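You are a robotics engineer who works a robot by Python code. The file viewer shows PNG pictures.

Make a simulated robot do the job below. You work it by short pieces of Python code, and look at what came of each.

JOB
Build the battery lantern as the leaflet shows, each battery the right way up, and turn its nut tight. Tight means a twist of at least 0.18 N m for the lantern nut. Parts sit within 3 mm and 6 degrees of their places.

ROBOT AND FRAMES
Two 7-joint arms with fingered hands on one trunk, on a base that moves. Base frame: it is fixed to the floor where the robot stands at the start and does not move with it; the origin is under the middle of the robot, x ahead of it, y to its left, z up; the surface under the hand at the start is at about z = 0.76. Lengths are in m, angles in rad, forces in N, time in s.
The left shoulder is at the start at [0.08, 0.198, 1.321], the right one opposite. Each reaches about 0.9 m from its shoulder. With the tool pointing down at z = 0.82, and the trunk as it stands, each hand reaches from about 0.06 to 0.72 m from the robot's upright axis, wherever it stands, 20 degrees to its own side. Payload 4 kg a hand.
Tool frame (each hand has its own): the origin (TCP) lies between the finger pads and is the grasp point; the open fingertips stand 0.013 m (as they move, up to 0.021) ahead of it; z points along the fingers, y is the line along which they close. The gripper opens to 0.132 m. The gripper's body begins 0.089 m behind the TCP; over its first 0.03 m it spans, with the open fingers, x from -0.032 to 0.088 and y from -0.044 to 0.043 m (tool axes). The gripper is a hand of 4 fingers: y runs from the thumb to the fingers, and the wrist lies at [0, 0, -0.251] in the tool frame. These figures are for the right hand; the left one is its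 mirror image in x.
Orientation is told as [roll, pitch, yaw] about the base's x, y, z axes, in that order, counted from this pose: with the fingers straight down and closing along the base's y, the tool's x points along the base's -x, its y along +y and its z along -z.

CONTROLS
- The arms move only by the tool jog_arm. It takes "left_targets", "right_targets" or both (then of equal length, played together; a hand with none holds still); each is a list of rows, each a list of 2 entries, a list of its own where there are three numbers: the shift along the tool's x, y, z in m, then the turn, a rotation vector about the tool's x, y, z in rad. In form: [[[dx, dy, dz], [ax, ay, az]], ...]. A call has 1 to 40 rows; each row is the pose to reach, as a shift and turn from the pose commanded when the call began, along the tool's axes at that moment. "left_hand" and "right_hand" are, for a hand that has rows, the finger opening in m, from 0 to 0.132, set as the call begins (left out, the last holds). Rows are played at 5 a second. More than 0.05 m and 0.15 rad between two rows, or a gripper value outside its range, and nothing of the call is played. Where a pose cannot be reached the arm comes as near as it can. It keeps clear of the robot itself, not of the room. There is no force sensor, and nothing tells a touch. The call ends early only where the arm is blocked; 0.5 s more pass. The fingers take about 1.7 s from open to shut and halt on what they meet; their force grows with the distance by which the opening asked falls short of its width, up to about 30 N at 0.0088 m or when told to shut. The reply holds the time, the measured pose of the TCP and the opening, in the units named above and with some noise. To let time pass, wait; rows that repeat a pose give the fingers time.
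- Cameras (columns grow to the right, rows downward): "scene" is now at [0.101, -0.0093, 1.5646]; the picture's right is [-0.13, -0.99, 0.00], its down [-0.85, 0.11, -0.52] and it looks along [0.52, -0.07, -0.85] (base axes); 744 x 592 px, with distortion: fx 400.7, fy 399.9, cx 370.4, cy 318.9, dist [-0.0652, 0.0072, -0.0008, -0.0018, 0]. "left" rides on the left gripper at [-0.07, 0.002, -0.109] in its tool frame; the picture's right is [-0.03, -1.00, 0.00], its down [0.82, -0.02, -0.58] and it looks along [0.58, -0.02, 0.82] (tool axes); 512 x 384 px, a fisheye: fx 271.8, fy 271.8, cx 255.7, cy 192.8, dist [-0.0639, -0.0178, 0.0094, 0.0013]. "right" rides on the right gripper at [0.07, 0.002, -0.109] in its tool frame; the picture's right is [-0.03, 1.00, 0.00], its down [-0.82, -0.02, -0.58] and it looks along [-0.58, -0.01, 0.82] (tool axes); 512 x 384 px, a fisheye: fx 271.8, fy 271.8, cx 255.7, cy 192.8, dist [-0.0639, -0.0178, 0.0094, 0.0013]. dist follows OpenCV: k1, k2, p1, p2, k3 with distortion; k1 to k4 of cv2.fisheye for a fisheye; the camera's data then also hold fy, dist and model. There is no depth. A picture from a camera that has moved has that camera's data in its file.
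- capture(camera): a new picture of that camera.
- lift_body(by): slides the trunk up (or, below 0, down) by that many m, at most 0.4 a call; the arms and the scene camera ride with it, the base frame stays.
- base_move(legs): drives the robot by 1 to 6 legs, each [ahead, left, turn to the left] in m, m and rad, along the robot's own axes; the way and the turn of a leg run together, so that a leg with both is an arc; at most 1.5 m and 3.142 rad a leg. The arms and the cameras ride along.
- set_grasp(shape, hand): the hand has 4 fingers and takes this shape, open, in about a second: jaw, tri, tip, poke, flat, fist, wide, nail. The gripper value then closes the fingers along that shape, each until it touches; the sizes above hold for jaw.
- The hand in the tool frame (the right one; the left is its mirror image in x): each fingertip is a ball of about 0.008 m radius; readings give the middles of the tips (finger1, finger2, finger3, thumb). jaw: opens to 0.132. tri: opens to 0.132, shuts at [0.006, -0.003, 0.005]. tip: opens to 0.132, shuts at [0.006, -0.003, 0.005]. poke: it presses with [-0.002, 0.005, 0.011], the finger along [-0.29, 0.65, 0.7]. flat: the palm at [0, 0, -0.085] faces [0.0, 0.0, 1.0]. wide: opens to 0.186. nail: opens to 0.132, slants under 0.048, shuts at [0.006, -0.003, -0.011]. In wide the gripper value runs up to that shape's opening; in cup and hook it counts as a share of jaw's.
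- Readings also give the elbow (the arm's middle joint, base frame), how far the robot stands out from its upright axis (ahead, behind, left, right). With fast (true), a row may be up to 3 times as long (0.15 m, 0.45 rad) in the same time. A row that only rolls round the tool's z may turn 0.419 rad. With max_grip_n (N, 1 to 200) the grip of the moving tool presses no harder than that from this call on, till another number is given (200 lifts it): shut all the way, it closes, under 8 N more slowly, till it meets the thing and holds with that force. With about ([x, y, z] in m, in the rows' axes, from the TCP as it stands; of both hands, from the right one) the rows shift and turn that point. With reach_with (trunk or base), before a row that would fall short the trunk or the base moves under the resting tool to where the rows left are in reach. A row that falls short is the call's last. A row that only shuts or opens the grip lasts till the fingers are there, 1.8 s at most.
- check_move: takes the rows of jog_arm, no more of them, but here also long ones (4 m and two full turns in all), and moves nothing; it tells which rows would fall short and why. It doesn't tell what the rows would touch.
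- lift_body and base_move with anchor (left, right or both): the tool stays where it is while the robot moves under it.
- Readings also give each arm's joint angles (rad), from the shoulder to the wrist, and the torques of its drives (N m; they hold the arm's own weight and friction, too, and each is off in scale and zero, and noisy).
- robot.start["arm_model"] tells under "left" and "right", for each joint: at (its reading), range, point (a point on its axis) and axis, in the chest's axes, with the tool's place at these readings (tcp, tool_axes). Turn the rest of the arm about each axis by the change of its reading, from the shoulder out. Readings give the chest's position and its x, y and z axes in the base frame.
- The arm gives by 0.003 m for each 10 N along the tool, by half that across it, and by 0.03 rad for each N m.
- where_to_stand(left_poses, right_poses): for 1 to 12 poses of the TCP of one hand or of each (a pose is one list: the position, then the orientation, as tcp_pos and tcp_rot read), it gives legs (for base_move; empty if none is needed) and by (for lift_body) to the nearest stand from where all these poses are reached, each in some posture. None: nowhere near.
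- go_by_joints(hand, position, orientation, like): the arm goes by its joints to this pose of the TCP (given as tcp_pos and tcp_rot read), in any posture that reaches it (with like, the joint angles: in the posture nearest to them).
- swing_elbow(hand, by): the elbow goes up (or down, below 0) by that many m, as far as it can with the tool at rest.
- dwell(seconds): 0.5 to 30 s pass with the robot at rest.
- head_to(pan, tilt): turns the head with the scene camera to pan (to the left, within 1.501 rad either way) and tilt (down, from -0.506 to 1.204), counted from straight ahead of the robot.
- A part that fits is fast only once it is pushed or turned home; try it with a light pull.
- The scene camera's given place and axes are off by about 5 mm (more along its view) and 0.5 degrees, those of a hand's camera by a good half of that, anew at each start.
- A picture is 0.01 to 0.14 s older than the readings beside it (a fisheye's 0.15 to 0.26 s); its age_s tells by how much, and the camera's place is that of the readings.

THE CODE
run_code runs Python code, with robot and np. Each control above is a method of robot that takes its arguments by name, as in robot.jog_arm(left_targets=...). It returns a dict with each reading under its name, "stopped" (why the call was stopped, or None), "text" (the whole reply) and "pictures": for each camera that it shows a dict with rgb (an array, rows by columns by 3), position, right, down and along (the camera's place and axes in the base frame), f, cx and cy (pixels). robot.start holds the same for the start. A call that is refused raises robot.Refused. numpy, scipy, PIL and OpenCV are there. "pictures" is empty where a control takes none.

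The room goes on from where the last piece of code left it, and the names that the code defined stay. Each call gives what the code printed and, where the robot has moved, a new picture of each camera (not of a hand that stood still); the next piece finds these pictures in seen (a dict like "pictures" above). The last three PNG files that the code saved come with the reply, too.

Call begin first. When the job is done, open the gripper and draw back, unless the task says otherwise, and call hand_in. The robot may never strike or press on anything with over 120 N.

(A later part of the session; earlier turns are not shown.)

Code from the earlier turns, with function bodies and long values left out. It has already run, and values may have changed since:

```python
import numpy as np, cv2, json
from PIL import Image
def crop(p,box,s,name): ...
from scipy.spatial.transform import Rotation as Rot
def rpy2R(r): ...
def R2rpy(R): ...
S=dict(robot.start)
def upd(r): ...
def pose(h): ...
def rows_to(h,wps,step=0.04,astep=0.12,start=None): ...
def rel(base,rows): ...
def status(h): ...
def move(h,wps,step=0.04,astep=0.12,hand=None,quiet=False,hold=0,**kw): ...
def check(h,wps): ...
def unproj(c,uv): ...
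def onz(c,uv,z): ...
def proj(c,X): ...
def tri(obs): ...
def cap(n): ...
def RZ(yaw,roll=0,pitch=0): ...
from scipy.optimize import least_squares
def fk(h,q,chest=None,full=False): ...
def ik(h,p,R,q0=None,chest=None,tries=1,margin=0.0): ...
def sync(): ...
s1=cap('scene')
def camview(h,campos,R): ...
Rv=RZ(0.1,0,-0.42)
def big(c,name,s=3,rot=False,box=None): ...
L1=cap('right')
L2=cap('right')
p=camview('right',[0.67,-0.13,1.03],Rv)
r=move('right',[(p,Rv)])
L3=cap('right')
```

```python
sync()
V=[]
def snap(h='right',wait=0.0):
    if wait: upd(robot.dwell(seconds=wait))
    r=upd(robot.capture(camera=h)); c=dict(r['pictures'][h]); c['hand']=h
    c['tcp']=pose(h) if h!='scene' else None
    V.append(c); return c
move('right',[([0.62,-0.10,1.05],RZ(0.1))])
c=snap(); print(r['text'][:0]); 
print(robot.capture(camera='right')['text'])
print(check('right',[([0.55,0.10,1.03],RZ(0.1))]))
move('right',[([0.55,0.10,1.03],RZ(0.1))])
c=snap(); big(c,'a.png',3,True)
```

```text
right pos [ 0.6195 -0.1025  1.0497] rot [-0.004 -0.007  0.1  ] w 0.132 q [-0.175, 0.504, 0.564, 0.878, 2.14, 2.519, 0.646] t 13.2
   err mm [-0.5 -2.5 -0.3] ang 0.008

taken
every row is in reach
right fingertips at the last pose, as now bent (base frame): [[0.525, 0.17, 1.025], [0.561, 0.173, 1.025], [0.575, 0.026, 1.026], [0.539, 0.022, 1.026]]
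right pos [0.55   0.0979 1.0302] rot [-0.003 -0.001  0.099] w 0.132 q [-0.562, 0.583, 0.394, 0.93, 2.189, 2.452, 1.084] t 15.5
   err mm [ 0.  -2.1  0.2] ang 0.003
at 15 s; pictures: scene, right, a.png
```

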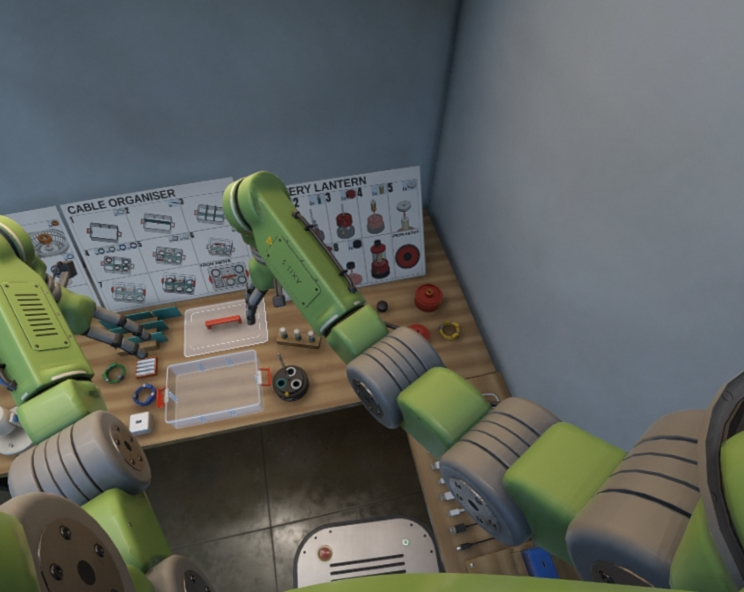

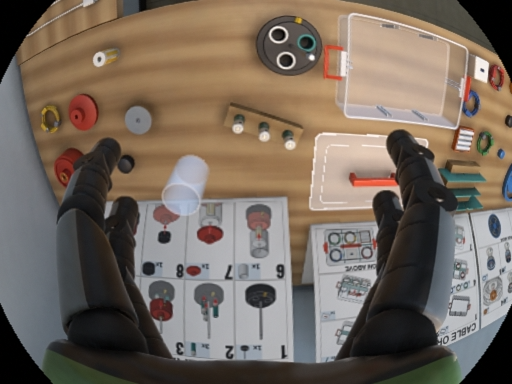

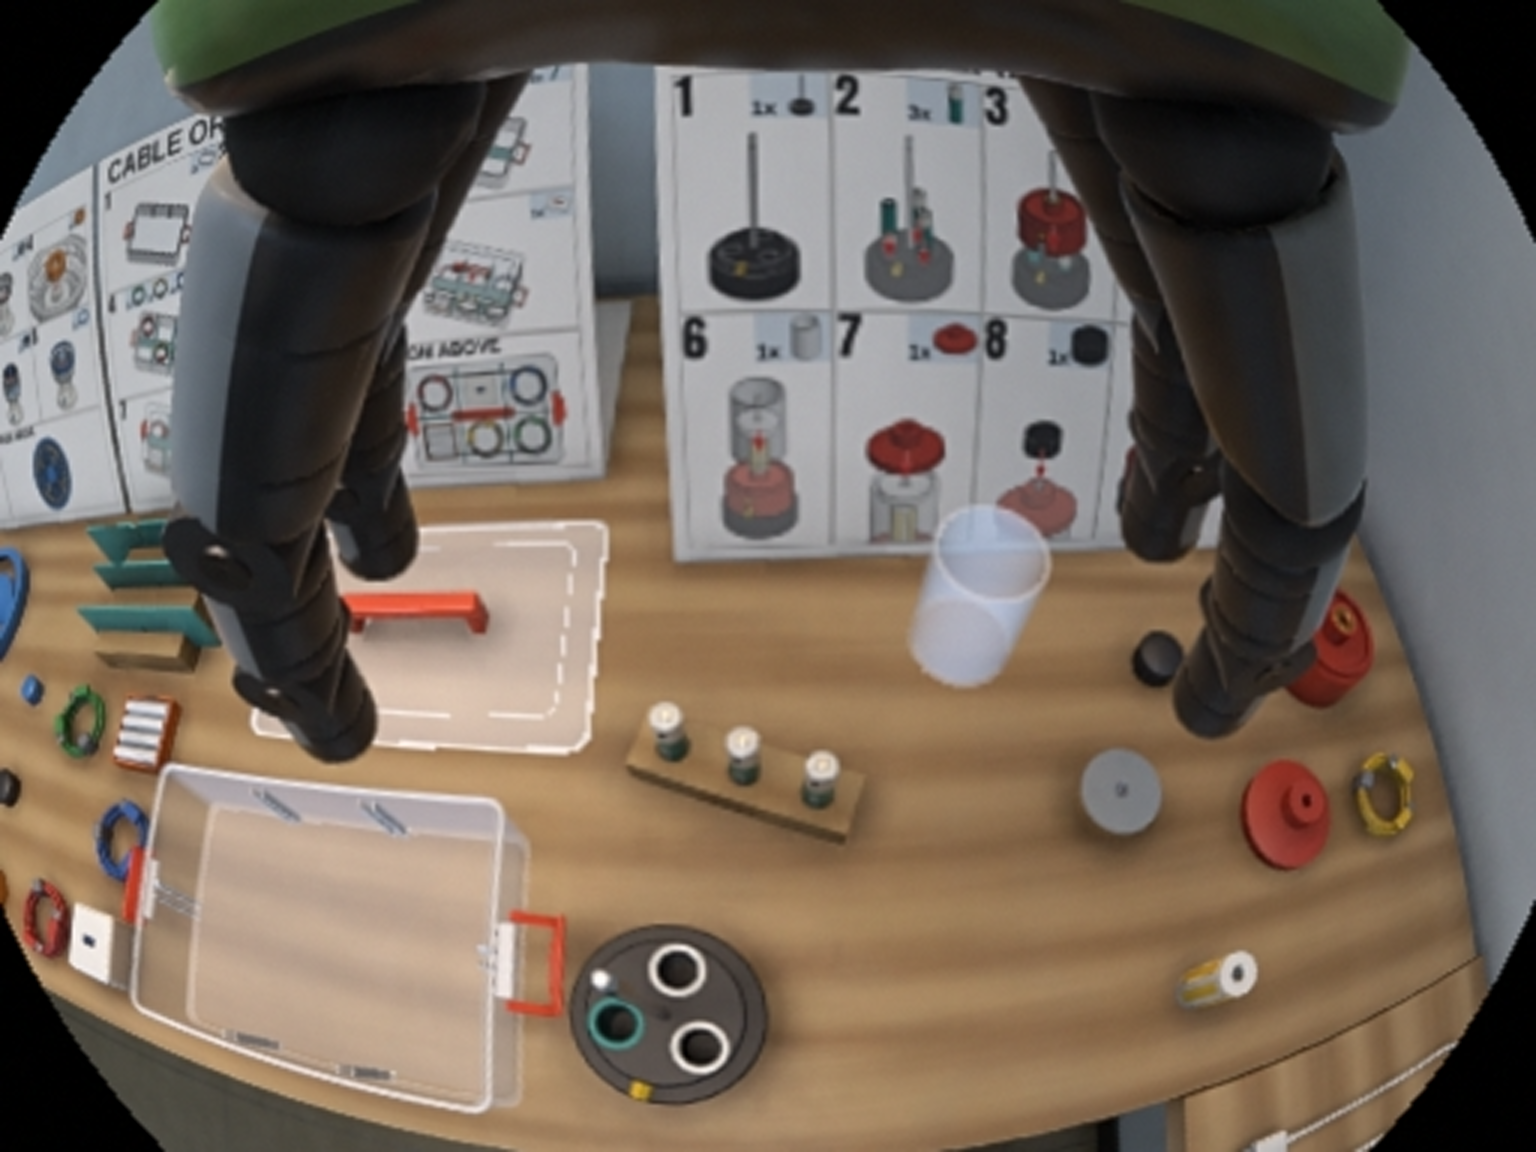

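```python
def back(xy,s=3,rot=True,box=(0,0,512,384)):
    x=(xy[0]+.5)/s-.5;y=(xy[1]+.5)/s-.5
    return (box[2]-1-x,box[3]-1-y) if rot else (box[0]+x,box[1]+y)
print('rod',tri([(s1,back((193,423),5,False,(240,270))),(c,back((600,980)))]))
print('bat3',tri([(s1,back((353,319),5,False,(240,270))),(c,back((821,766)))]))
print('well',tri([(s1,back((280,571),5,False,(240,270))),(c,back((700,1047)))]))
print('led',tri([(s1,back((778,467),5,False,(240,270))),(c,back((1238,973)))]))
print('refl',tri([(s1,back((658,314),5,False,(240,270))),(c,back((1122,790)))]))
print('globe',tri([(s1,back((486,112),5,False,(240,270))),(c,back((992,556)))]))
print('cap',tri([(s1,back((886,309),5,False,(240,270))),(c,back((1306,800)))]))
print('tank',tri([(s1,back((943,110),5,False,(240,270))),(c,back((1346,620)))]))
print(S['right_tcp_pos'],S['right_tcp_rot'],c['position'],c['along'])
```

```text
rod (array([0.49914831, 0.1372162 , 0.91310181]), [array([-1.1, -0. ]), array([-2.8, -0.6])])
bat3 (array([0.62778506, 0.07790765, 0.76625684]), [array([ 0.7, -0.7]), array([ 1.3, -1. ])])
well (array([0.48459041, 0.12027791, 0.78036652]), [array([-0.1,  0. ]), array([-0.3,  0. ])])
led (array([ 0.50378597, -0.12292551,  0.79967919]), [array([ 0.9, -1.8]), array([ 2. , -2.8])])
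refl (array([ 0.61329315, -0.07890168,  0.76805328]), [array([ 0.6, -2. ]), array([ 1.5, -3.1])])
globe (array([7.07053360e-01, 4.42681170e-04, 8.32736492e-01]), [array([-0.5, -2.2]), array([-0.2, -4. ])])
cap (array([ 0.5943534 , -0.19348633,  0.78246373]), [array([ 0.5, -2.4]), array([ 1.3, -3.6])])
tank (array([ 0.69513012, -0.23895971,  0.81005134]), [array([-0.2, -2.6]), array([ 0.2, -3.7])])
[0.55, 0.0979, 1.0302] [-0.003, -0.001, 0.099] [0.4806 0.0928 1.139 ] [ 0.5764  0.0396 -0.8162]
at 15 s; pictures: none, as the robot has not moved
```

```python
V.clear()
views=[([0.55,0.10,1.00],RZ(0.1)),([0.47,0.12,1.0],RZ(0.1)),([0.50,0.06,0.99],RZ(0.9)),([0.52,0.05,0.99],RZ(1.6)),([0.56,0.12,1.0],RZ(0.1,0,0.45)),([0.52,0.14,1.0],RZ(-0.6)),([0.55,-0.02,0.97],RZ(0.1)),([0.56,-0.14,0.95],RZ(0.1))]
for p,R in views:
    t=check('right',[(p,R)])
    print(t.split('\n')[0])
    if 'every row' in t:
        move('right',[(p,R)]); snap(wait=0.5)
def sheet(cs,name,rot=True,n=3,s=1):
    ims=[c['rgb'][::-1,::-1] if rot else c['rgb'] for c in cs]
    while len(ims)%n: ims.append(np.zeros_like(ims[0]))
    im=np.vstack([np.hstack(ims[i:i+n]) for i in range(0,len(ims),n)])
    Image.fromarray(cv2.resize(im,None,fx=s,fy=s)).save(name)
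sheet(V,'a.png')
```

```text
every row is in reach
right pos [0.5513 0.0967 1.0003] rot [-0.003  0.001  0.099] w 0.132 q [-0.562, 0.597, 0.305, 0.937, 2.278, 2.332, 1.171] t 16.1
   err mm [ 1.3 -3.3  0.3] ang 0.003
every row is in reach
right pos [0.4699 0.1172 1.0005] rot [-0.003 -0.002  0.099] w 0.132 q [-0.682, 0.332, 0.483, 1.136, 2.121, 2.543, 1.134] t 17.7
   err mm [-0.1 -2.8  0.5] ang 0.004
every row is in reach
right pos [0.5    0.0568 0.9903] rot [-0.005 -0.001  0.903] w 0.132 q [-0.546, 0.229, 0.628, 1.058, 2.18, 2.464, 0.257] t 20.1
   err mm [ 0.  -3.2  0.3] ang 0.006
every row is in reach
right pos [0.5202 0.048  0.9901] rot [0.007 0.005 1.603] w 0.132 q [-0.508, 0.257, 0.689, 0.918, 2.246, 2.381, -0.419] t 22.2
   err mm [ 0.2 -2.   0.1] ang 0.009
right hand would fall short: row 1 (row 1: the arm is stretched; short by 0.03 m and 0.541 rad; no clear posture reaches the last pose from here; it does with the base 0.2 m ahead and 0.0 to the left; it does with the tool turned by [0.367, -0.332, -0.157] rad about the base axes; with reach_with the robot looks for a place from which the rows are in reach)
every row is in reach
right pos [0.5198 0.1391 1.    ] rot [-0.006  0.001 -0.604] w 0.132 q [-0.653, 0.625, 0.223, 1.012, 2.251, 2.37, 1.939] t 26.8
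   err mm [-0.2 -0.9  0. ] ang 0.007
every row is in reach
right pos [ 0.5508 -0.022   0.9704] rot [-0.004  0.005  0.103] w 0.132 q [-0.36, 0.339, 0.424, 1.114, 2.227, 2.402, 0.915] t 29.0
   err mm [ 0.8 -2.   0.4] ang 0.007
every row is in reach
right pos [ 0.5592 -0.1429  0.951 ] rot [-0.002  0.008  0.102] w 0.132 q [-0.113, 0.253, 0.447, 1.154, 2.258, 2.358, 0.702] t 30.8
   err mm [-0.8 -2.9  1. ] ang 0.008
at 31 s; pictures: scene, right, a.png
```

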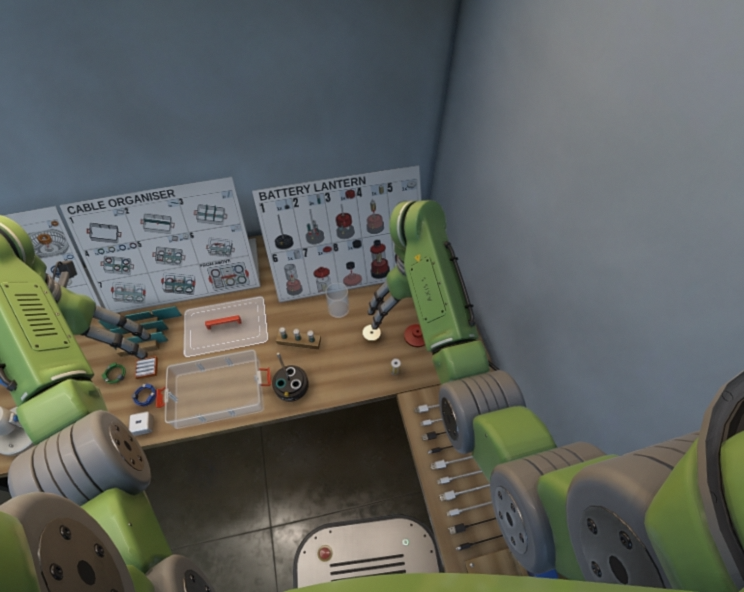

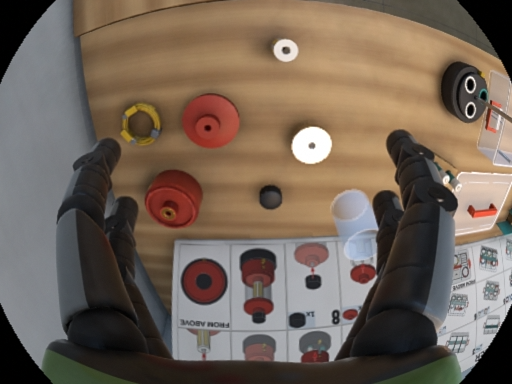

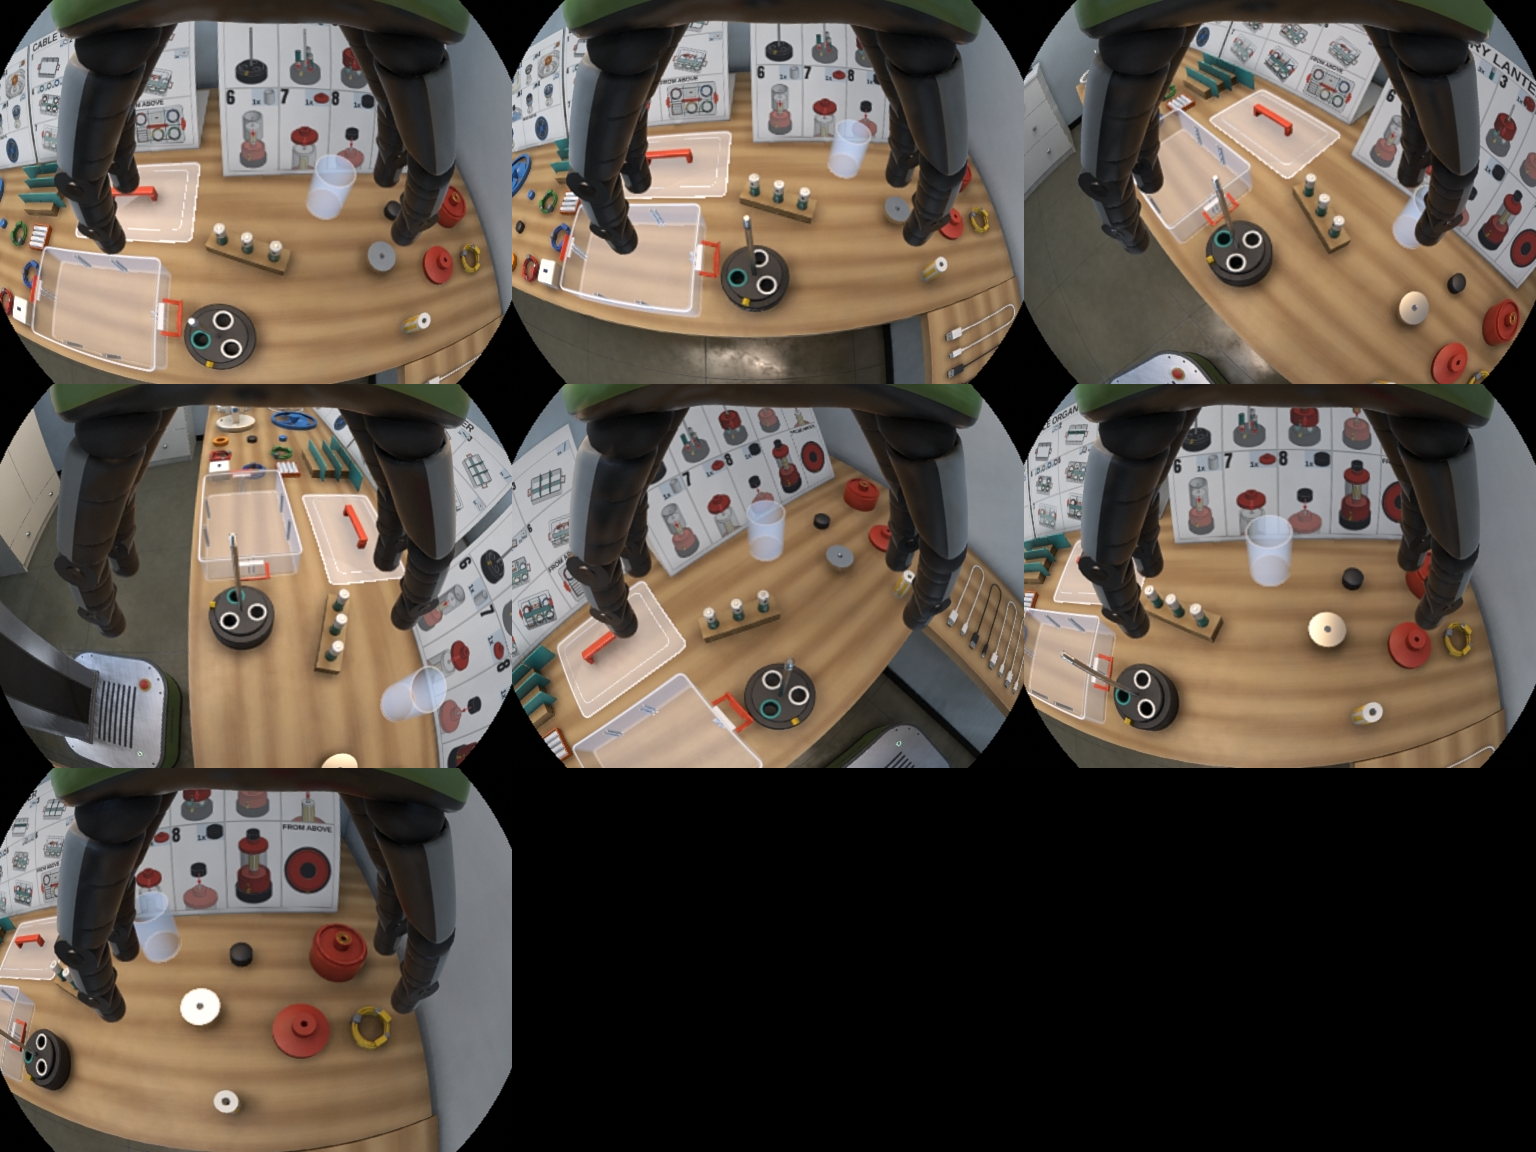

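```python
from scipy.ndimage import map_coordinates, gaussian_filter
picks=[dict(A=(222,320),B=(232,348),T=(201,339),rod=(192,322),b1=(219,230),b2=(247,239),b3=(275,247),refl=(381,256),led=(424,321),cap=(443,261)),
dict(A=(764,259),B=(767,283),T=(737,277),rod=(747,217),b1=(753,177),b2=(779,184),b3=(805,191),refl=(897,209),led=(941,264)),
dict(A=(1252,239),B=(1236,263),T=(1223,239),rod=(1216,178),b1=(1310,178),b2=(1323,198),b3=(1338,220),refl=(1414,308)),
dict(A=(257,611),B=(229,620),T=(235,596),rod=(232,537),b1=(344,594),b2=(341,618),b3=(337,645)),
dict(A=(772,680),B=(798,695),T=(769,709),rod=(790,661),b1=(709,612),b2=(737,603),b3=(763,595),refl=(840,555),led=(909,577)),
dict(A=(1144,685),B=(1142,709),T=(1122,696),rod=(1064,655),refl=(1327,629),led=(1372,712),cap=(1417,639)),
dict(A=(42,1046),B=(42,1068),refl=(200,1006),led=(226,1101),cap=(304,1024))]
obs=[{k:(511-(u%512),383-(v%384)) for k,(u,v) in d.items()} for d in picks]
CAL={'right':np.zeros(6),'left':np.zeros(6),'scene':np.zeros(6)}
def cc(c,x=None):
    if x is None: x=CAL[c['hand']]
    M=np.stack([c['right'],c['down'],c['along']],1)
    U,_,Vt=np.linalg.svd(M);M=U@Vt
    d=dict(c); d['position']=c['position']+M@x[:3]
    M2=M@Rot.from_rotvec(x[3:]).as_matrix()
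    d['right'],d['down'],d['along']=M2.T
    return d
names=['A','B','T','rod','b1','b2','b3','refl','led','cap']
X0={n:tri([(V[i],o[n]) for i,o in enumerate(obs) if n in o]) for n in names}
for n in names: print(n,X0[n][0].round(4),np.array(X0[n][1]).tolist())
def ba(x):
    res=[]
    for i,o in enumerate(obs):
        c=cc(V[i],x[:6])
        for n,uv in o.items():
            j=names.index(n); res.extend(proj(c,x[6+3*j:9+3*j])-uv)
    return np.r_[res,x[:3]/0.003*0.5,x[3:6]/0.005*0.5]
s=least_squares(ba,np.r_[np.zeros(6),np.concatenate([X0[n][0] for n in names])],x_scale=0.001)
print(s.x[:6].round(4),np.sqrt(np.mean(s.fun**2)))
for j,n in enumerate(names): print(n,s.x[6+3*j:9+3*j].round(4))
F={n:s.x[6+3*j:9+3*j].copy() for j,n in enumerate(names)}
CAL['right']=s.x[:6].copy()
def rect(c,X,half=0.06,res=0.0002,z=None):
    n=int(2*half/res); g=(np.arange(n)-(n-1)/2)*res
    yy,xx=np.meshgrid(-g,-g)  # rows: -x down ; cols: -y right
    Pn=np.stack([X[0]+xx,X[1]+yy,np.full_like(xx,X[2] if z is None else z)],-1)
    uv=proj(c,Pn.reshape(-1,3)).reshape(n,n,2).astype(np.float32)
    return cv2.remap(c['rgb'],uv[...,0],uv[...,1],cv2.INTER_CUBIC)
ctr=(F['A']+F['B']+F['T'])/3
ims=[rect(cc(v),ctr,0.06,0.00024) for v in V[:6]]
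Image.fromarray(np.vstack([np.hstack(ims[:3]),np.hstack(ims[3:])])).save('a.png')
```

```text
A [0.5176 0.1293 0.7999] [[-2.1, -1.2], [5.0, -1.0], [1.8, -1.7], [3.9, -2.6], [-2.0, 1.2], [0.8, 5.0], [-0.0, 4.0]]
B [0.4857 0.1184 0.8019] [[1.0, -0.1], [0.9, -2.1], [1.9, 1.2], [2.3, -0.6], [-0.6, 1.2], [-3.8, 1.5], [1.0, 2.3]]
T [0.4922 0.1542 0.7989] [[0.7, 0.3], [0.7, -1.0], [1.0, 0.8], [1.4, -0.6], [-0.4, 1.4], [-1.1, 1.4]]
rod [0.4999 0.134  0.9324] [[-0.7, 1.7], [0.5, -2.1], [1.6, -0.7], [1.8, 0.1], [0.6, 1.7], [-0.2, 2.4]]
b1 [0.631  0.1471 0.8129] [[-0.1, 2.2], [-0.3, -1.2], [0.6, 0.6], [1.8, -1.0], [0.6, 0.9]]
b2 [0.62   0.1116 0.816 ] [[0.0, 2.1], [0.3, -0.8], [0.3, 0.5], [2.2, -1.3], [0.4, 1.0]]
b3 [0.6116 0.0774 0.8151] [[-0.3, 1.6], [1.1, -0.9], [0.8, 0.5], [1.7, -1.5], [0.1, 1.6]]
refl [ 0.6145 -0.0765  0.7801] [[-0.5, 0.1], [-0.1, -0.3], [1.2, 0.1], [-0.0, -0.1], [-0.4, 0.5], [-0.2, 0.5]]
led [ 0.5071 -0.1211  0.8083] [[0.5, 0.3], [0.4, -1.2], [-0.4, 1.1], [-0.2, 0.1], [0.2, 0.1]]
cap [ 0.5997 -0.1948  0.7831] [[-0.7, 0.5], [1.4, -0.5], [-0.6, -0.2]]
[-0.0007  0.005   0.0018  0.0074  0.0053  0.0098] 1.0334715203826113
A [0.5197 0.131  0.8031]
B [0.4878 0.12   0.807 ]
T [0.4941 0.1553 0.8043]
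rod [0.5023 0.134  0.9373]
b1 [0.6298 0.1473 0.8183]
b2 [0.6189 0.1125 0.8213]
b3 [0.6105 0.0791 0.8201]
refl [ 0.6163 -0.0745  0.7795]
led [ 0.5096 -0.1191  0.8073]
cap [ 0.602  -0.1929  0.782 ]
at 31 s; pictures: a.png
```

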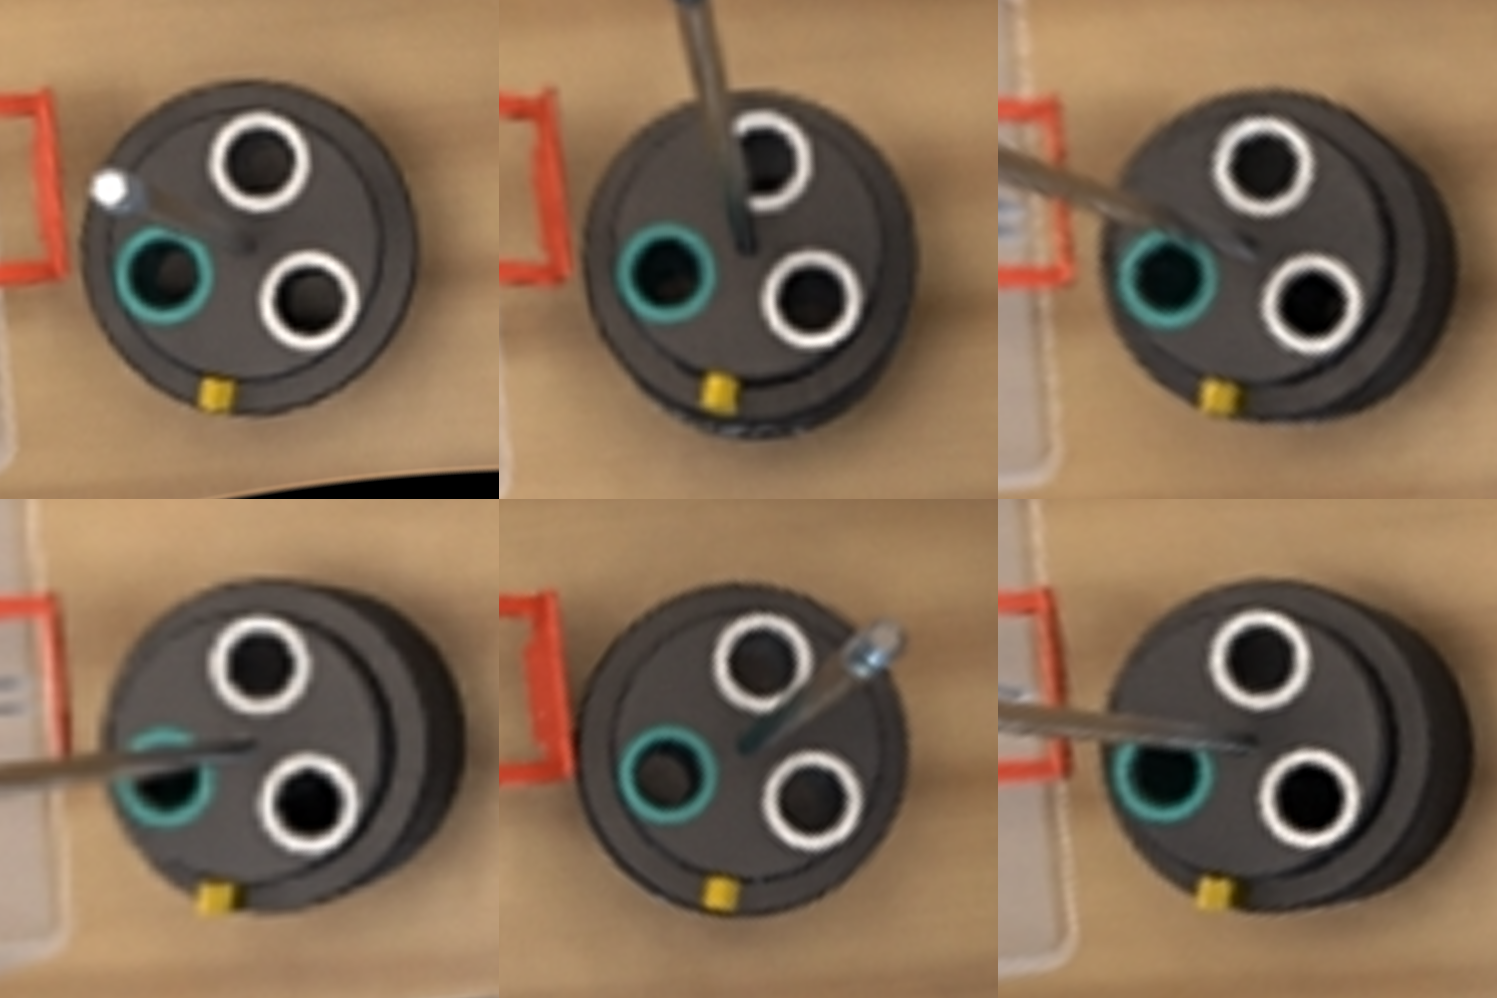

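```python
def edgepts(c,X,r,w=0.002,sign=-1,chan=None,n=48,ang=None):
    # sign: -1 bright->dark going outwards ; returns image points and strength
    im=c['rgb'].astype(float)
    g=im.mean(2) if chan is None else im@np.array(chan,float)
    th=np.linspace(0,2*np.pi,n,endpoint=False) if ang is None else np.linspace(ang[0],ang[1],n)
    rr=np.linspace(r-w,r+w,41)
    Pn=np.array(X)+np.stack([np.outer(np.cos(th),rr),np.outer(np.sin(th),rr),np.zeros((n,41))],-1)
    uv=proj(c,Pn.reshape(-1,3))
    pr=map_coordinates(g,[uv[:,1],uv[:,0]],order=3,mode='nearest').reshape(n,41)
    d=np.gradient(gaussian_filter(pr,(0,1.5)),axis=1); d=np.abs(d) if sign==0 else sign*d
    k=d[:,2:-2].argmax(1)+2; st=d[np.arange(n),k]
    ok=(k>2)&(k<38)&(st>0.35*np.percentile(st,75))
    return uv.reshape(n,41,2)[np.arange(n),k][ok]
def circfit(c,pts,z):
    Q=onz(c,pts,z)[:,:2]
    s=least_squares(lambda x:np.linalg.norm(Q-x[:2],axis=1)-x[2],np.r_[Q.mean(0),0.01],loss='soft_l1',f_scale=0.0002,x_scale=0.001)
    return s.x,np.median(np.abs(s.fun))
circ=dict(A=(0.012,-1,None,0.003),B=(0.012,-1,None,0.003),T=(0.012,-1,[-1,1,0],0.003),refl=(0.0235,0,[0,0,1],0.004),led=(0.011,-1,[0,0,1],0.003),b1=(0.007,-1,[0,0,1],0.003),b2=(0.007,-1,[0,0,1],0.003),b3=(0.007,-1,[0,0,1],0.003))
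obs2=[]
for i,o in enumerate(obs):
    c=cc(V[i]);d={}
    for n,(r,sg,ch,w) in circ.items():
        if n in o:
            X=F[n].copy()
            for it in range(2):
                pts=edgepts(c,X,r,w,sg,ch); x,e=circfit(c,pts,X[2]); X[:2]=x[:2]
            d[n]=proj(c,X); print(i,n,((X-F[n])[:2]*1000).round(2),round(x[2]*1000,2),round(e*1000,2),len(pts),end=' | ')
    print(); obs2.append(d)
```

```text
0 A [2.01 2.17] 11.76 0.11 48 | 0 B [0.42 0.81] 11.56 0.07 48 | 0 T [0.24 0.9 ] 11.84 0.14 48 | 0 refl [0.21 0.17] 22.92 0.18 48 | 0 led [-0.02 -0.57] 11.13 0.13 48 | 0 b1 [1.81 1.19] 6.91 0.22 48 | 0 b2 [1.82 1.48] 6.64 0.15 48 | 0 b3 [1.54 0.29] 6.92 0.22 48 | 
1 A [2.7  1.28] 11.73 0.15 32 | 1 B [0.19 0.09] 11.5 0.11 48 | 1 T [ 0.89 -0.15] 11.93 0.09 48 | 1 refl [ 1.   -0.82] 23.09 0.3 44 | 1 led [ 1.18 -1.  ] 11.11 0.14 48 | 1 b1 [2.04 0.28] 7.18 0.31 48 | 1 b2 [1.7  0.74] 6.78 0.16 48 | 1 b3 [ 1.06 -0.31] 6.82 0.18 48 | 
2 A [1.03 1.35] 11.73 0.15 48 | 2 B [-0.67 -1.03] 11.47 0.09 48 | 2 T [-0.62 -0.38] 11.9 0.17 48 | 2 refl [-0.67 -0.09] 23.07 0.15 39 | 2 b1 [-0.16 -0.96] 6.67 0.31 48 | 2 b2 [-0.05 -1.3 ] 6.65 0.15 48 | 2 b3 [-0.35 -1.67] 6.65 0.22 48 | 
3 A [0.74 2.74] 11.77 0.21 48 | 3 B [-0.2  -0.01] 11.56 0.26 48 | 3 T [-0.54  0.87] 12.2 0.09 39 | 3 b1 [0.36 1.1 ] 6.67 0.13 48 | 3 b2 [1.19 0.29] 6.69 0.16 48 | 3 b3 [0.95 0.  ] 6.72 0.13 48 | 
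4 A [1.8  0.89] 11.6 0.12 48 | 4 B [-0.01  0.41] 11.49 0.09 48 | 4 T [ 0.14 -0.59] 11.85 0.13 48 | 4 refl [-0.   -0.49] 22.96 0.26 46 | 4 led [ 0.86 -0.76] 10.68 0.47 48 | 4 b1 [1.23 0.47] 6.91 0.12 48 | 4 b2 [1.16 1.26] 6.77 0.15 48 | 4 b3 [0.67 0.33] 6.72 0.24 48 | 
5 A [2.25 2.39] 11.79 0.1 48 | 5 B [ 0.67 -0.67] 11.58 0.1 48 | 5 T [0.87 0.89] 12.25 0.16 34 | 5 refl [0.78 0.11] 23.22 0.11 46 | 5 led [ 0.37 -0.48] 11.29 0.15 47 | 
6 A [2.63 4.16] 11.9 0.13 48 | 6 B [ 0.94 -0.91] 11.77 0.09 48 | 6 refl [1.9  0.99] 23.64 0.17 48 | 6 led [0.7  0.51] 11.26 0.09 48 |
at 31 s; pictures: none, as the robot has not moved
```

```python
big(V[6],'a.png',5,True,(110,30,400,270))
big(V[1],'b.png',7,True,(180,60,330,230))
```

```text
at 31 s; pictures: a.png, b.png
```

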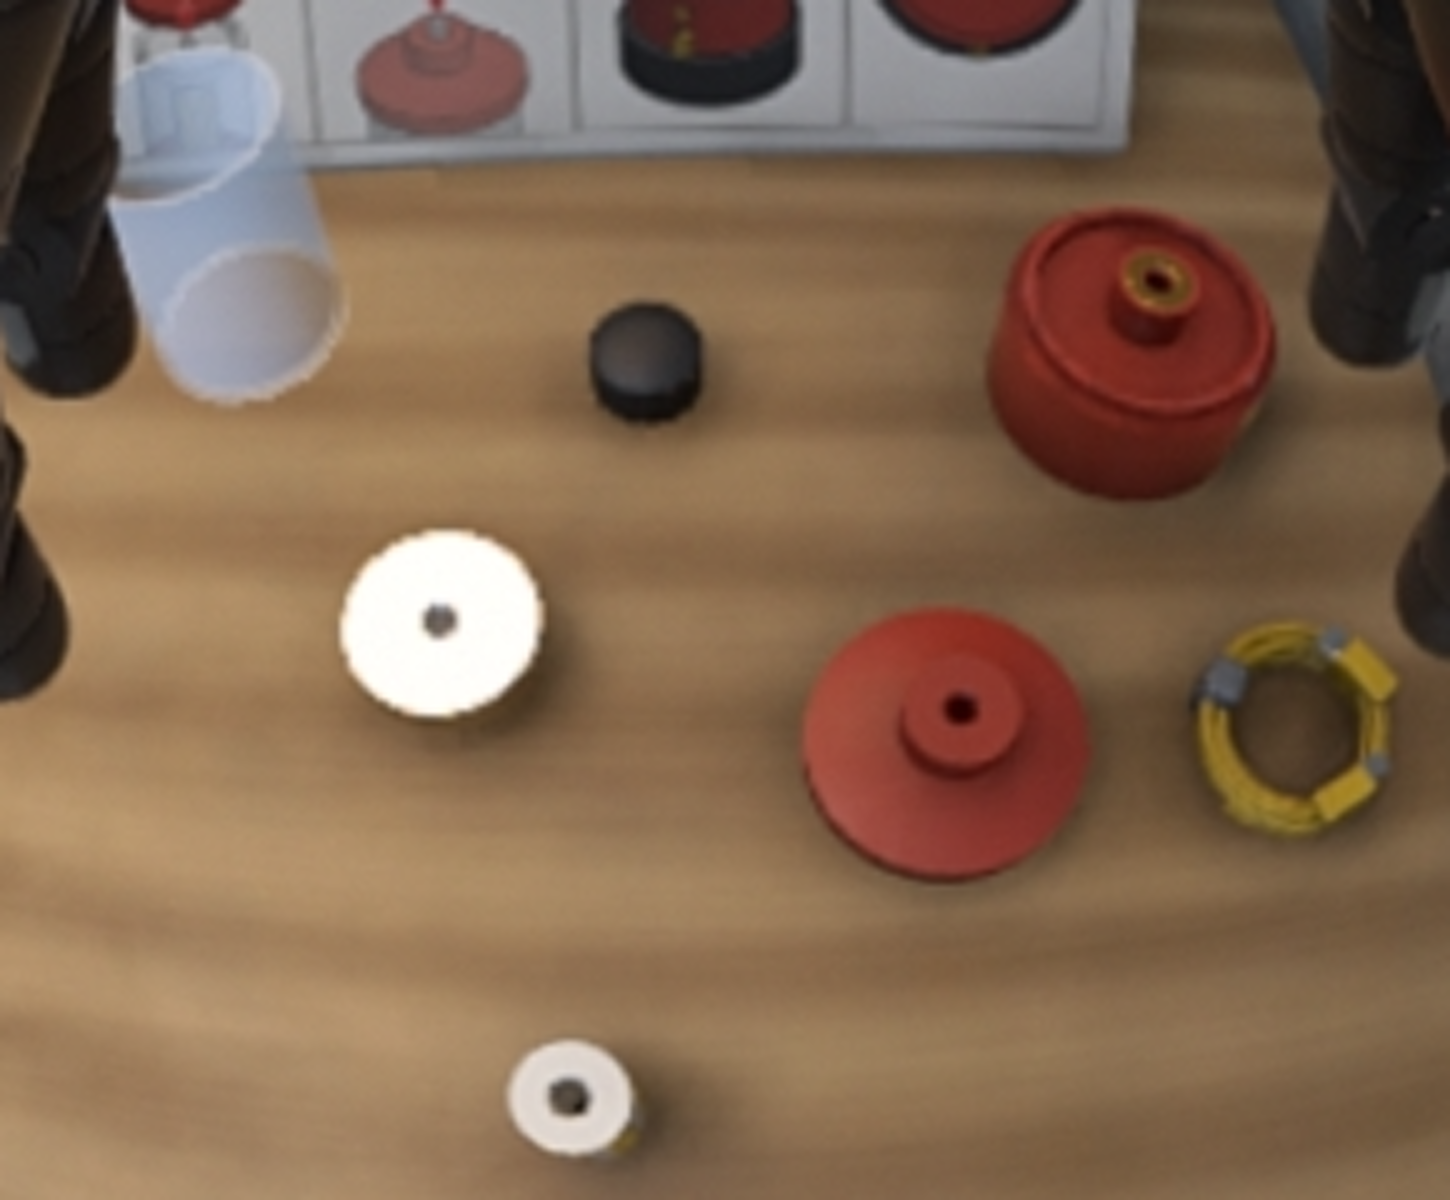

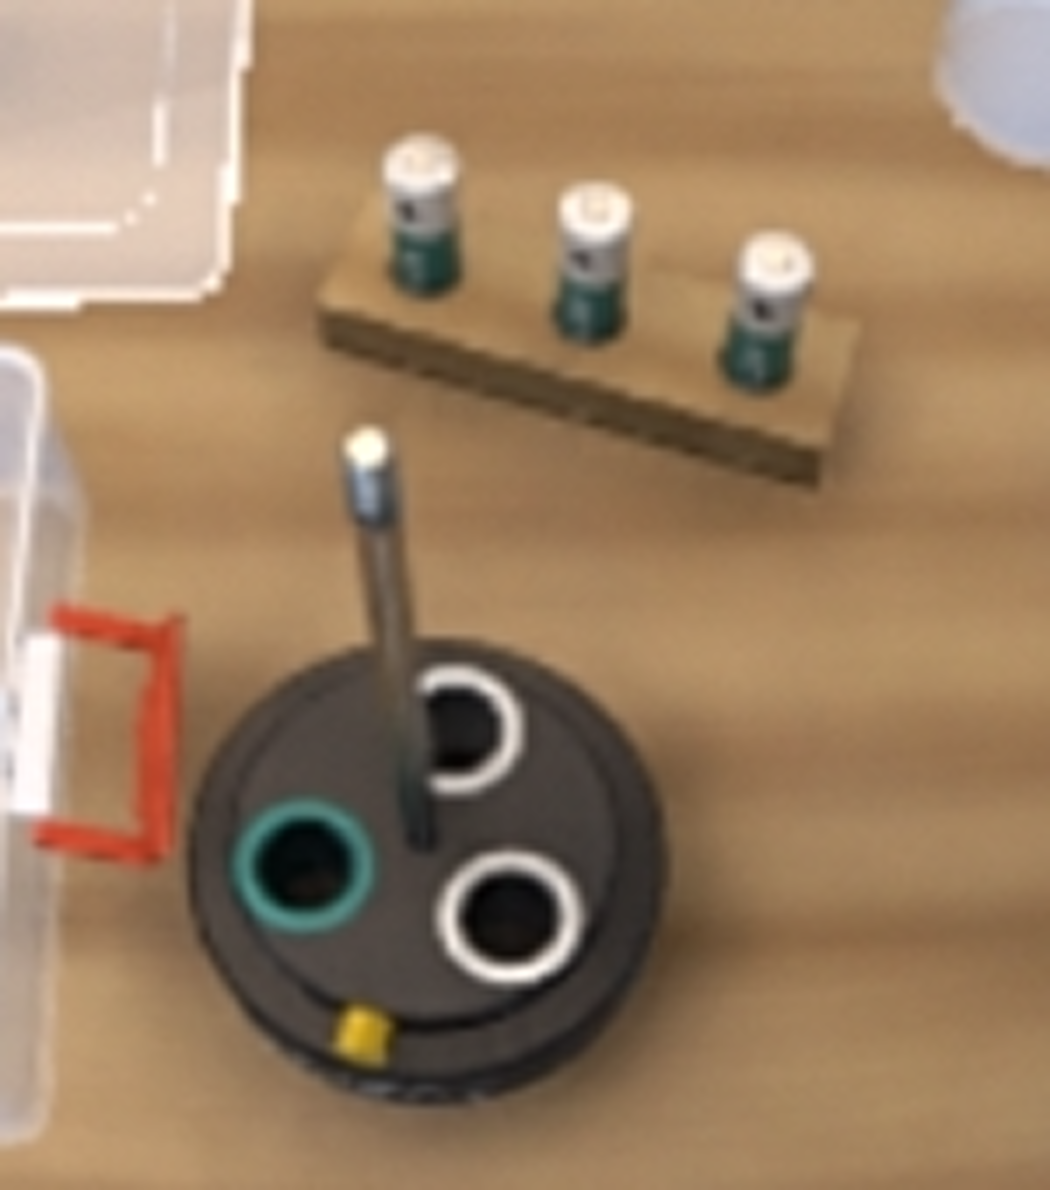

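```python
for i in range(6): obs2[i]['rod']=np.array(obs[i]['rod'],float)
names2=['A','B','T','b1','b2','b3','refl','led','rod']
sift=cv2.SIFT_create(3000,contrastThreshold=0.02)
def feats(c):
    g=cv2.resize(cv2.cvtColor(c['rgb'],cv2.COLOR_RGB2GRAY),None,fx=2,fy=2,interpolation=cv2.INTER_CUBIC)
    k,d=sift.detectAndCompute(g,None)
    return np.array([((a.pt[0]+.25)/2-.5,(a.pt[1]+.25)/2-.5) for a in k]),d
def matches(Vs):
    FE=[feats(v) for v in Vs]; M=[]
    bf=cv2.BFMatcher()
    for i in range(len(Vs)):
        for j in range(i+1,len(Vs)):
            ci,cj=cc(Vs[i]),cc(Vs[j])
            mm=[a for a,b in bf.knnMatch(FE[i][1],FE[j][1],k=2) if a.distance<0.65*b.distance]
            if not mm: continue
            a=FE[i][0][[m.queryIdx for m in mm]];b=FE[j][0][[m.trainIdx for m in mm]]
            ok=np.linalg.norm(a-b,axis=1)>6
            a,b=a[ok],b[ok]
            if len(a)<1: continue
            e=epi(ci,cj,a,b); ok=np.abs(e)<3
            if ok.sum()>5: M.append((i,j,a[ok][:80],b[ok][:80]))
    return M
def epi(ci,cj,a,b):
    da,db=unproj(ci,a),unproj(cj,b); t=cj['position']-ci['position'];t/=np.linalg.norm(t)
    na=np.cross(t,da);nb=np.cross(t,db)
    return (na*db).sum(1)/np.sqrt((na**2).sum(1)+(nb**2).sum(1))*272
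M=matches(V[:7]); print([(m[0],m[1],len(m[2])) for m in M])
nv=7
def ba2(x):
    res=[];cs=[cc(cc(V[i],x[6+27+6*i:6+27+6*i+6]),x[:6]) for i in range(nv)]
    for i,o in enumerate(obs2):
        for n,uv in o.items():
            j=names2.index(n); res.append((proj(cs[i],x[6+3*j:9+3*j])-uv)/(0.7 if n in('rod','b1','b2','b3') else 0.25))
    for i,j,a,b in M: res.append(epi(cs[i],cs[j],a,b)/0.4)
    pv=x[33:].reshape(-1,6)
    return np.r_[np.concatenate(res),x[:3]/0.003,x[3:6]/0.005,(pv[:,:3]/0.0004).ravel(),(pv[:,3:]/0.001).ravel()]
s=least_squares(ba2,np.r_[CAL['right'],np.concatenate([F[n] for n in names2]),np.zeros(6*nv)],x_scale=0.001,loss='soft_l1',max_nfev=25)
print(s.x[:6].round(4),np.sqrt(np.mean(s.fun**2)))
print('sd',np.sqrt(np.diag(np.linalg.inv(s.jac.T@s.jac)))[:9].round(4))
print((s.x[33:].reshape(-1,6)*1000).round(1))
for j,n in enumerate(names2): print(n,s.x[6+3*j:9+3*j].round(4)); F[n]=s.x[6+3*j:9+3*j].copy()
CAL['right']=s.x[:6].copy()
print((F['A']+F['B']+F['T'])/3,[np.linalg.norm(F[a]-F[b]) for a,b in('AB','BT','AT')])
```

```text
[(0, 1, 80), (0, 2, 80), (0, 3, 54), (0, 4, 80), (0, 5, 80), (0, 6, 34), (1, 2, 73), (1, 3, 47), (1, 4, 80), (1, 5, 77), (1, 6, 34), (2, 3, 45), (2, 4, 76), (2, 5, 80), (2, 6, 55), (3, 4, 37), (3, 5, 57), (3, 6, 17), (4, 5, 80), (4, 6, 53), (5, 6, 80)]
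[ 0.0023  0.0017  0.001  -0.0002 -0.0025  0.0027] 1.31412767245884
sd [0.0004 0.002  0.0028 0.001  0.0015 0.002  0.0005 0.0005 0.0035]
[[-0.1 -1.   0.4 -1.6 -0.9 -1.2]
 [ 0.1 -0.1 -0.1  2.2  0.4  0.4]
 [ 0.4  0.2  0.5 -1.4 -0.1 -2.5]
 [-0.1 -0.7  0.1  0.1 -0.1  1.3]
 [-0.   0.1 -0.1  0.2 -0.1  0.4]
 [-0.3  0.5 -0.2  0.4  0.5 -0.1]
 [ 0.   0.4 -0.3  0.1  0.2  0.3]]
A [0.5205 0.1322 0.8028]
B [0.4873 0.1201 0.8028]
T [0.4934 0.1551 0.803 ]
b1 [0.6309 0.1482 0.8164]
b2 [0.6215 0.1136 0.8168]
b3 [0.6124 0.0788 0.8164]
refl [ 0.6154 -0.0741  0.7825]
led [ 0.5089 -0.1186  0.8105]
rod [0.5007 0.1354 0.9339]
[0.50040477 0.13584076 0.80285226] [np.float64(0.03540709478548853), np.float64(0.03551173285675077), np.float64(0.03547311286826443)]
at 31 s; pictures: none, as the robot has not moved
```

```python
def grip(h,w,n=1,**kw):
    r=upd(robot.jog_arm(**{h+'_targets':[[[0,0,0],[0,0,0]]]*n,h+'_hand':w},**kw))
    print('grip',h,w,'->',S[h+'_width'],np.array(S[h+'_fingertips']).tolist(),r['stopped'])
    return r
move('right',[([0.52,-0.08,1.0],RZ(0.1))])
T=[]
for sh in('tip','tri','nail'):
    r=upd(robot.set_grasp(shape=sh,hand='right')); print(sh,S['right_fingertips'],S['right_width'])
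    grip('right',0.04); T.append(snap())
    grip('right',0.014); T.append(snap())
    sc=snap('scene'); T.append({'rgb':cv2.resize(sc['rgb'][250:346,310:438],(512,384),interpolation=cv2.INTER_CUBIC)[::-1,::-1]})
sheet(T,'a.png')
```

```text
right pos [ 0.519  -0.0822  1.0011] rot [-0.002 -0.004  0.101] w 0.132 q [-0.257, 0.094, 0.675, 1.234, 2.03, 2.656, 0.616] t 32.4
   err mm [-1.  -2.2  1.1] ang 0.005
tip [[0.0182, 0.0739, 0.0047], [-0.019, 0.0736, 0.0048], [-0.0177, -0.0742, 0.0053], [0.0168, -0.0742, 0.0055]] 0.132
grip right 0.04 -> 0.0387 [[0.0185, 0.0275, 0.0045], [-0.0186, 0.0273, 0.005], [-0.0182, -0.027, 0.0056], [0.0183, -0.0284, 0.0052]] None
grip right 0.014 -> 0.0141 [[0.0173, 0.0141, 0.0054], [-0.0178, 0.0142, 0.0059], [-0.0175, -0.0139, 0.0053], [0.0181, -0.0153, 0.005]] None
tri [[0.0182, 0.0732, 0.0058], [-0.0179, 0.0727, 0.0069], [-0.0177, -0.0732, 0.0061], [0.0177, -0.0738, 0.0048]] 0.1242
grip right 0.04 -> 0.0407 [[0.0179, 0.0271, 0.0046], [-0.018, 0.0268, 0.0041], [-0.0176, -0.0273, 0.0045], [0.0185, -0.0294, 0.0053]] None
grip right 0.014 -> 0.0138 [[0.0188, 0.0153, 0.0051], [-0.0176, 0.015, 0.0043], [-0.0176, -0.0158, 0.0051], [0.0183, -0.0156, 0.005]] None
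nail [[0.018, 0.073, 0.0066], [-0.0173, 0.0714, 0.0066], [-0.0178, -0.0723, 0.0062], [0.018, -0.0738, 0.0053]] 0.123
grip right 0.04 -> 0.0385 [[0.0179, 0.0268, -0.0102], [-0.0173, 0.0266, -0.0107], [-0.0185, -0.0264, -0.0109], [0.018, -0.0282, -0.0105]] None
grip right 0.014 -> 0.0118 [[0.0179, 0.0141, -0.0116], [-0.0178, 0.0139, -0.0108], [-0.0179, -0.0141, -0.012], [0.0181, -0.0149, -0.0106]] None
at 46 s; pictures: scene, right, a.png
```

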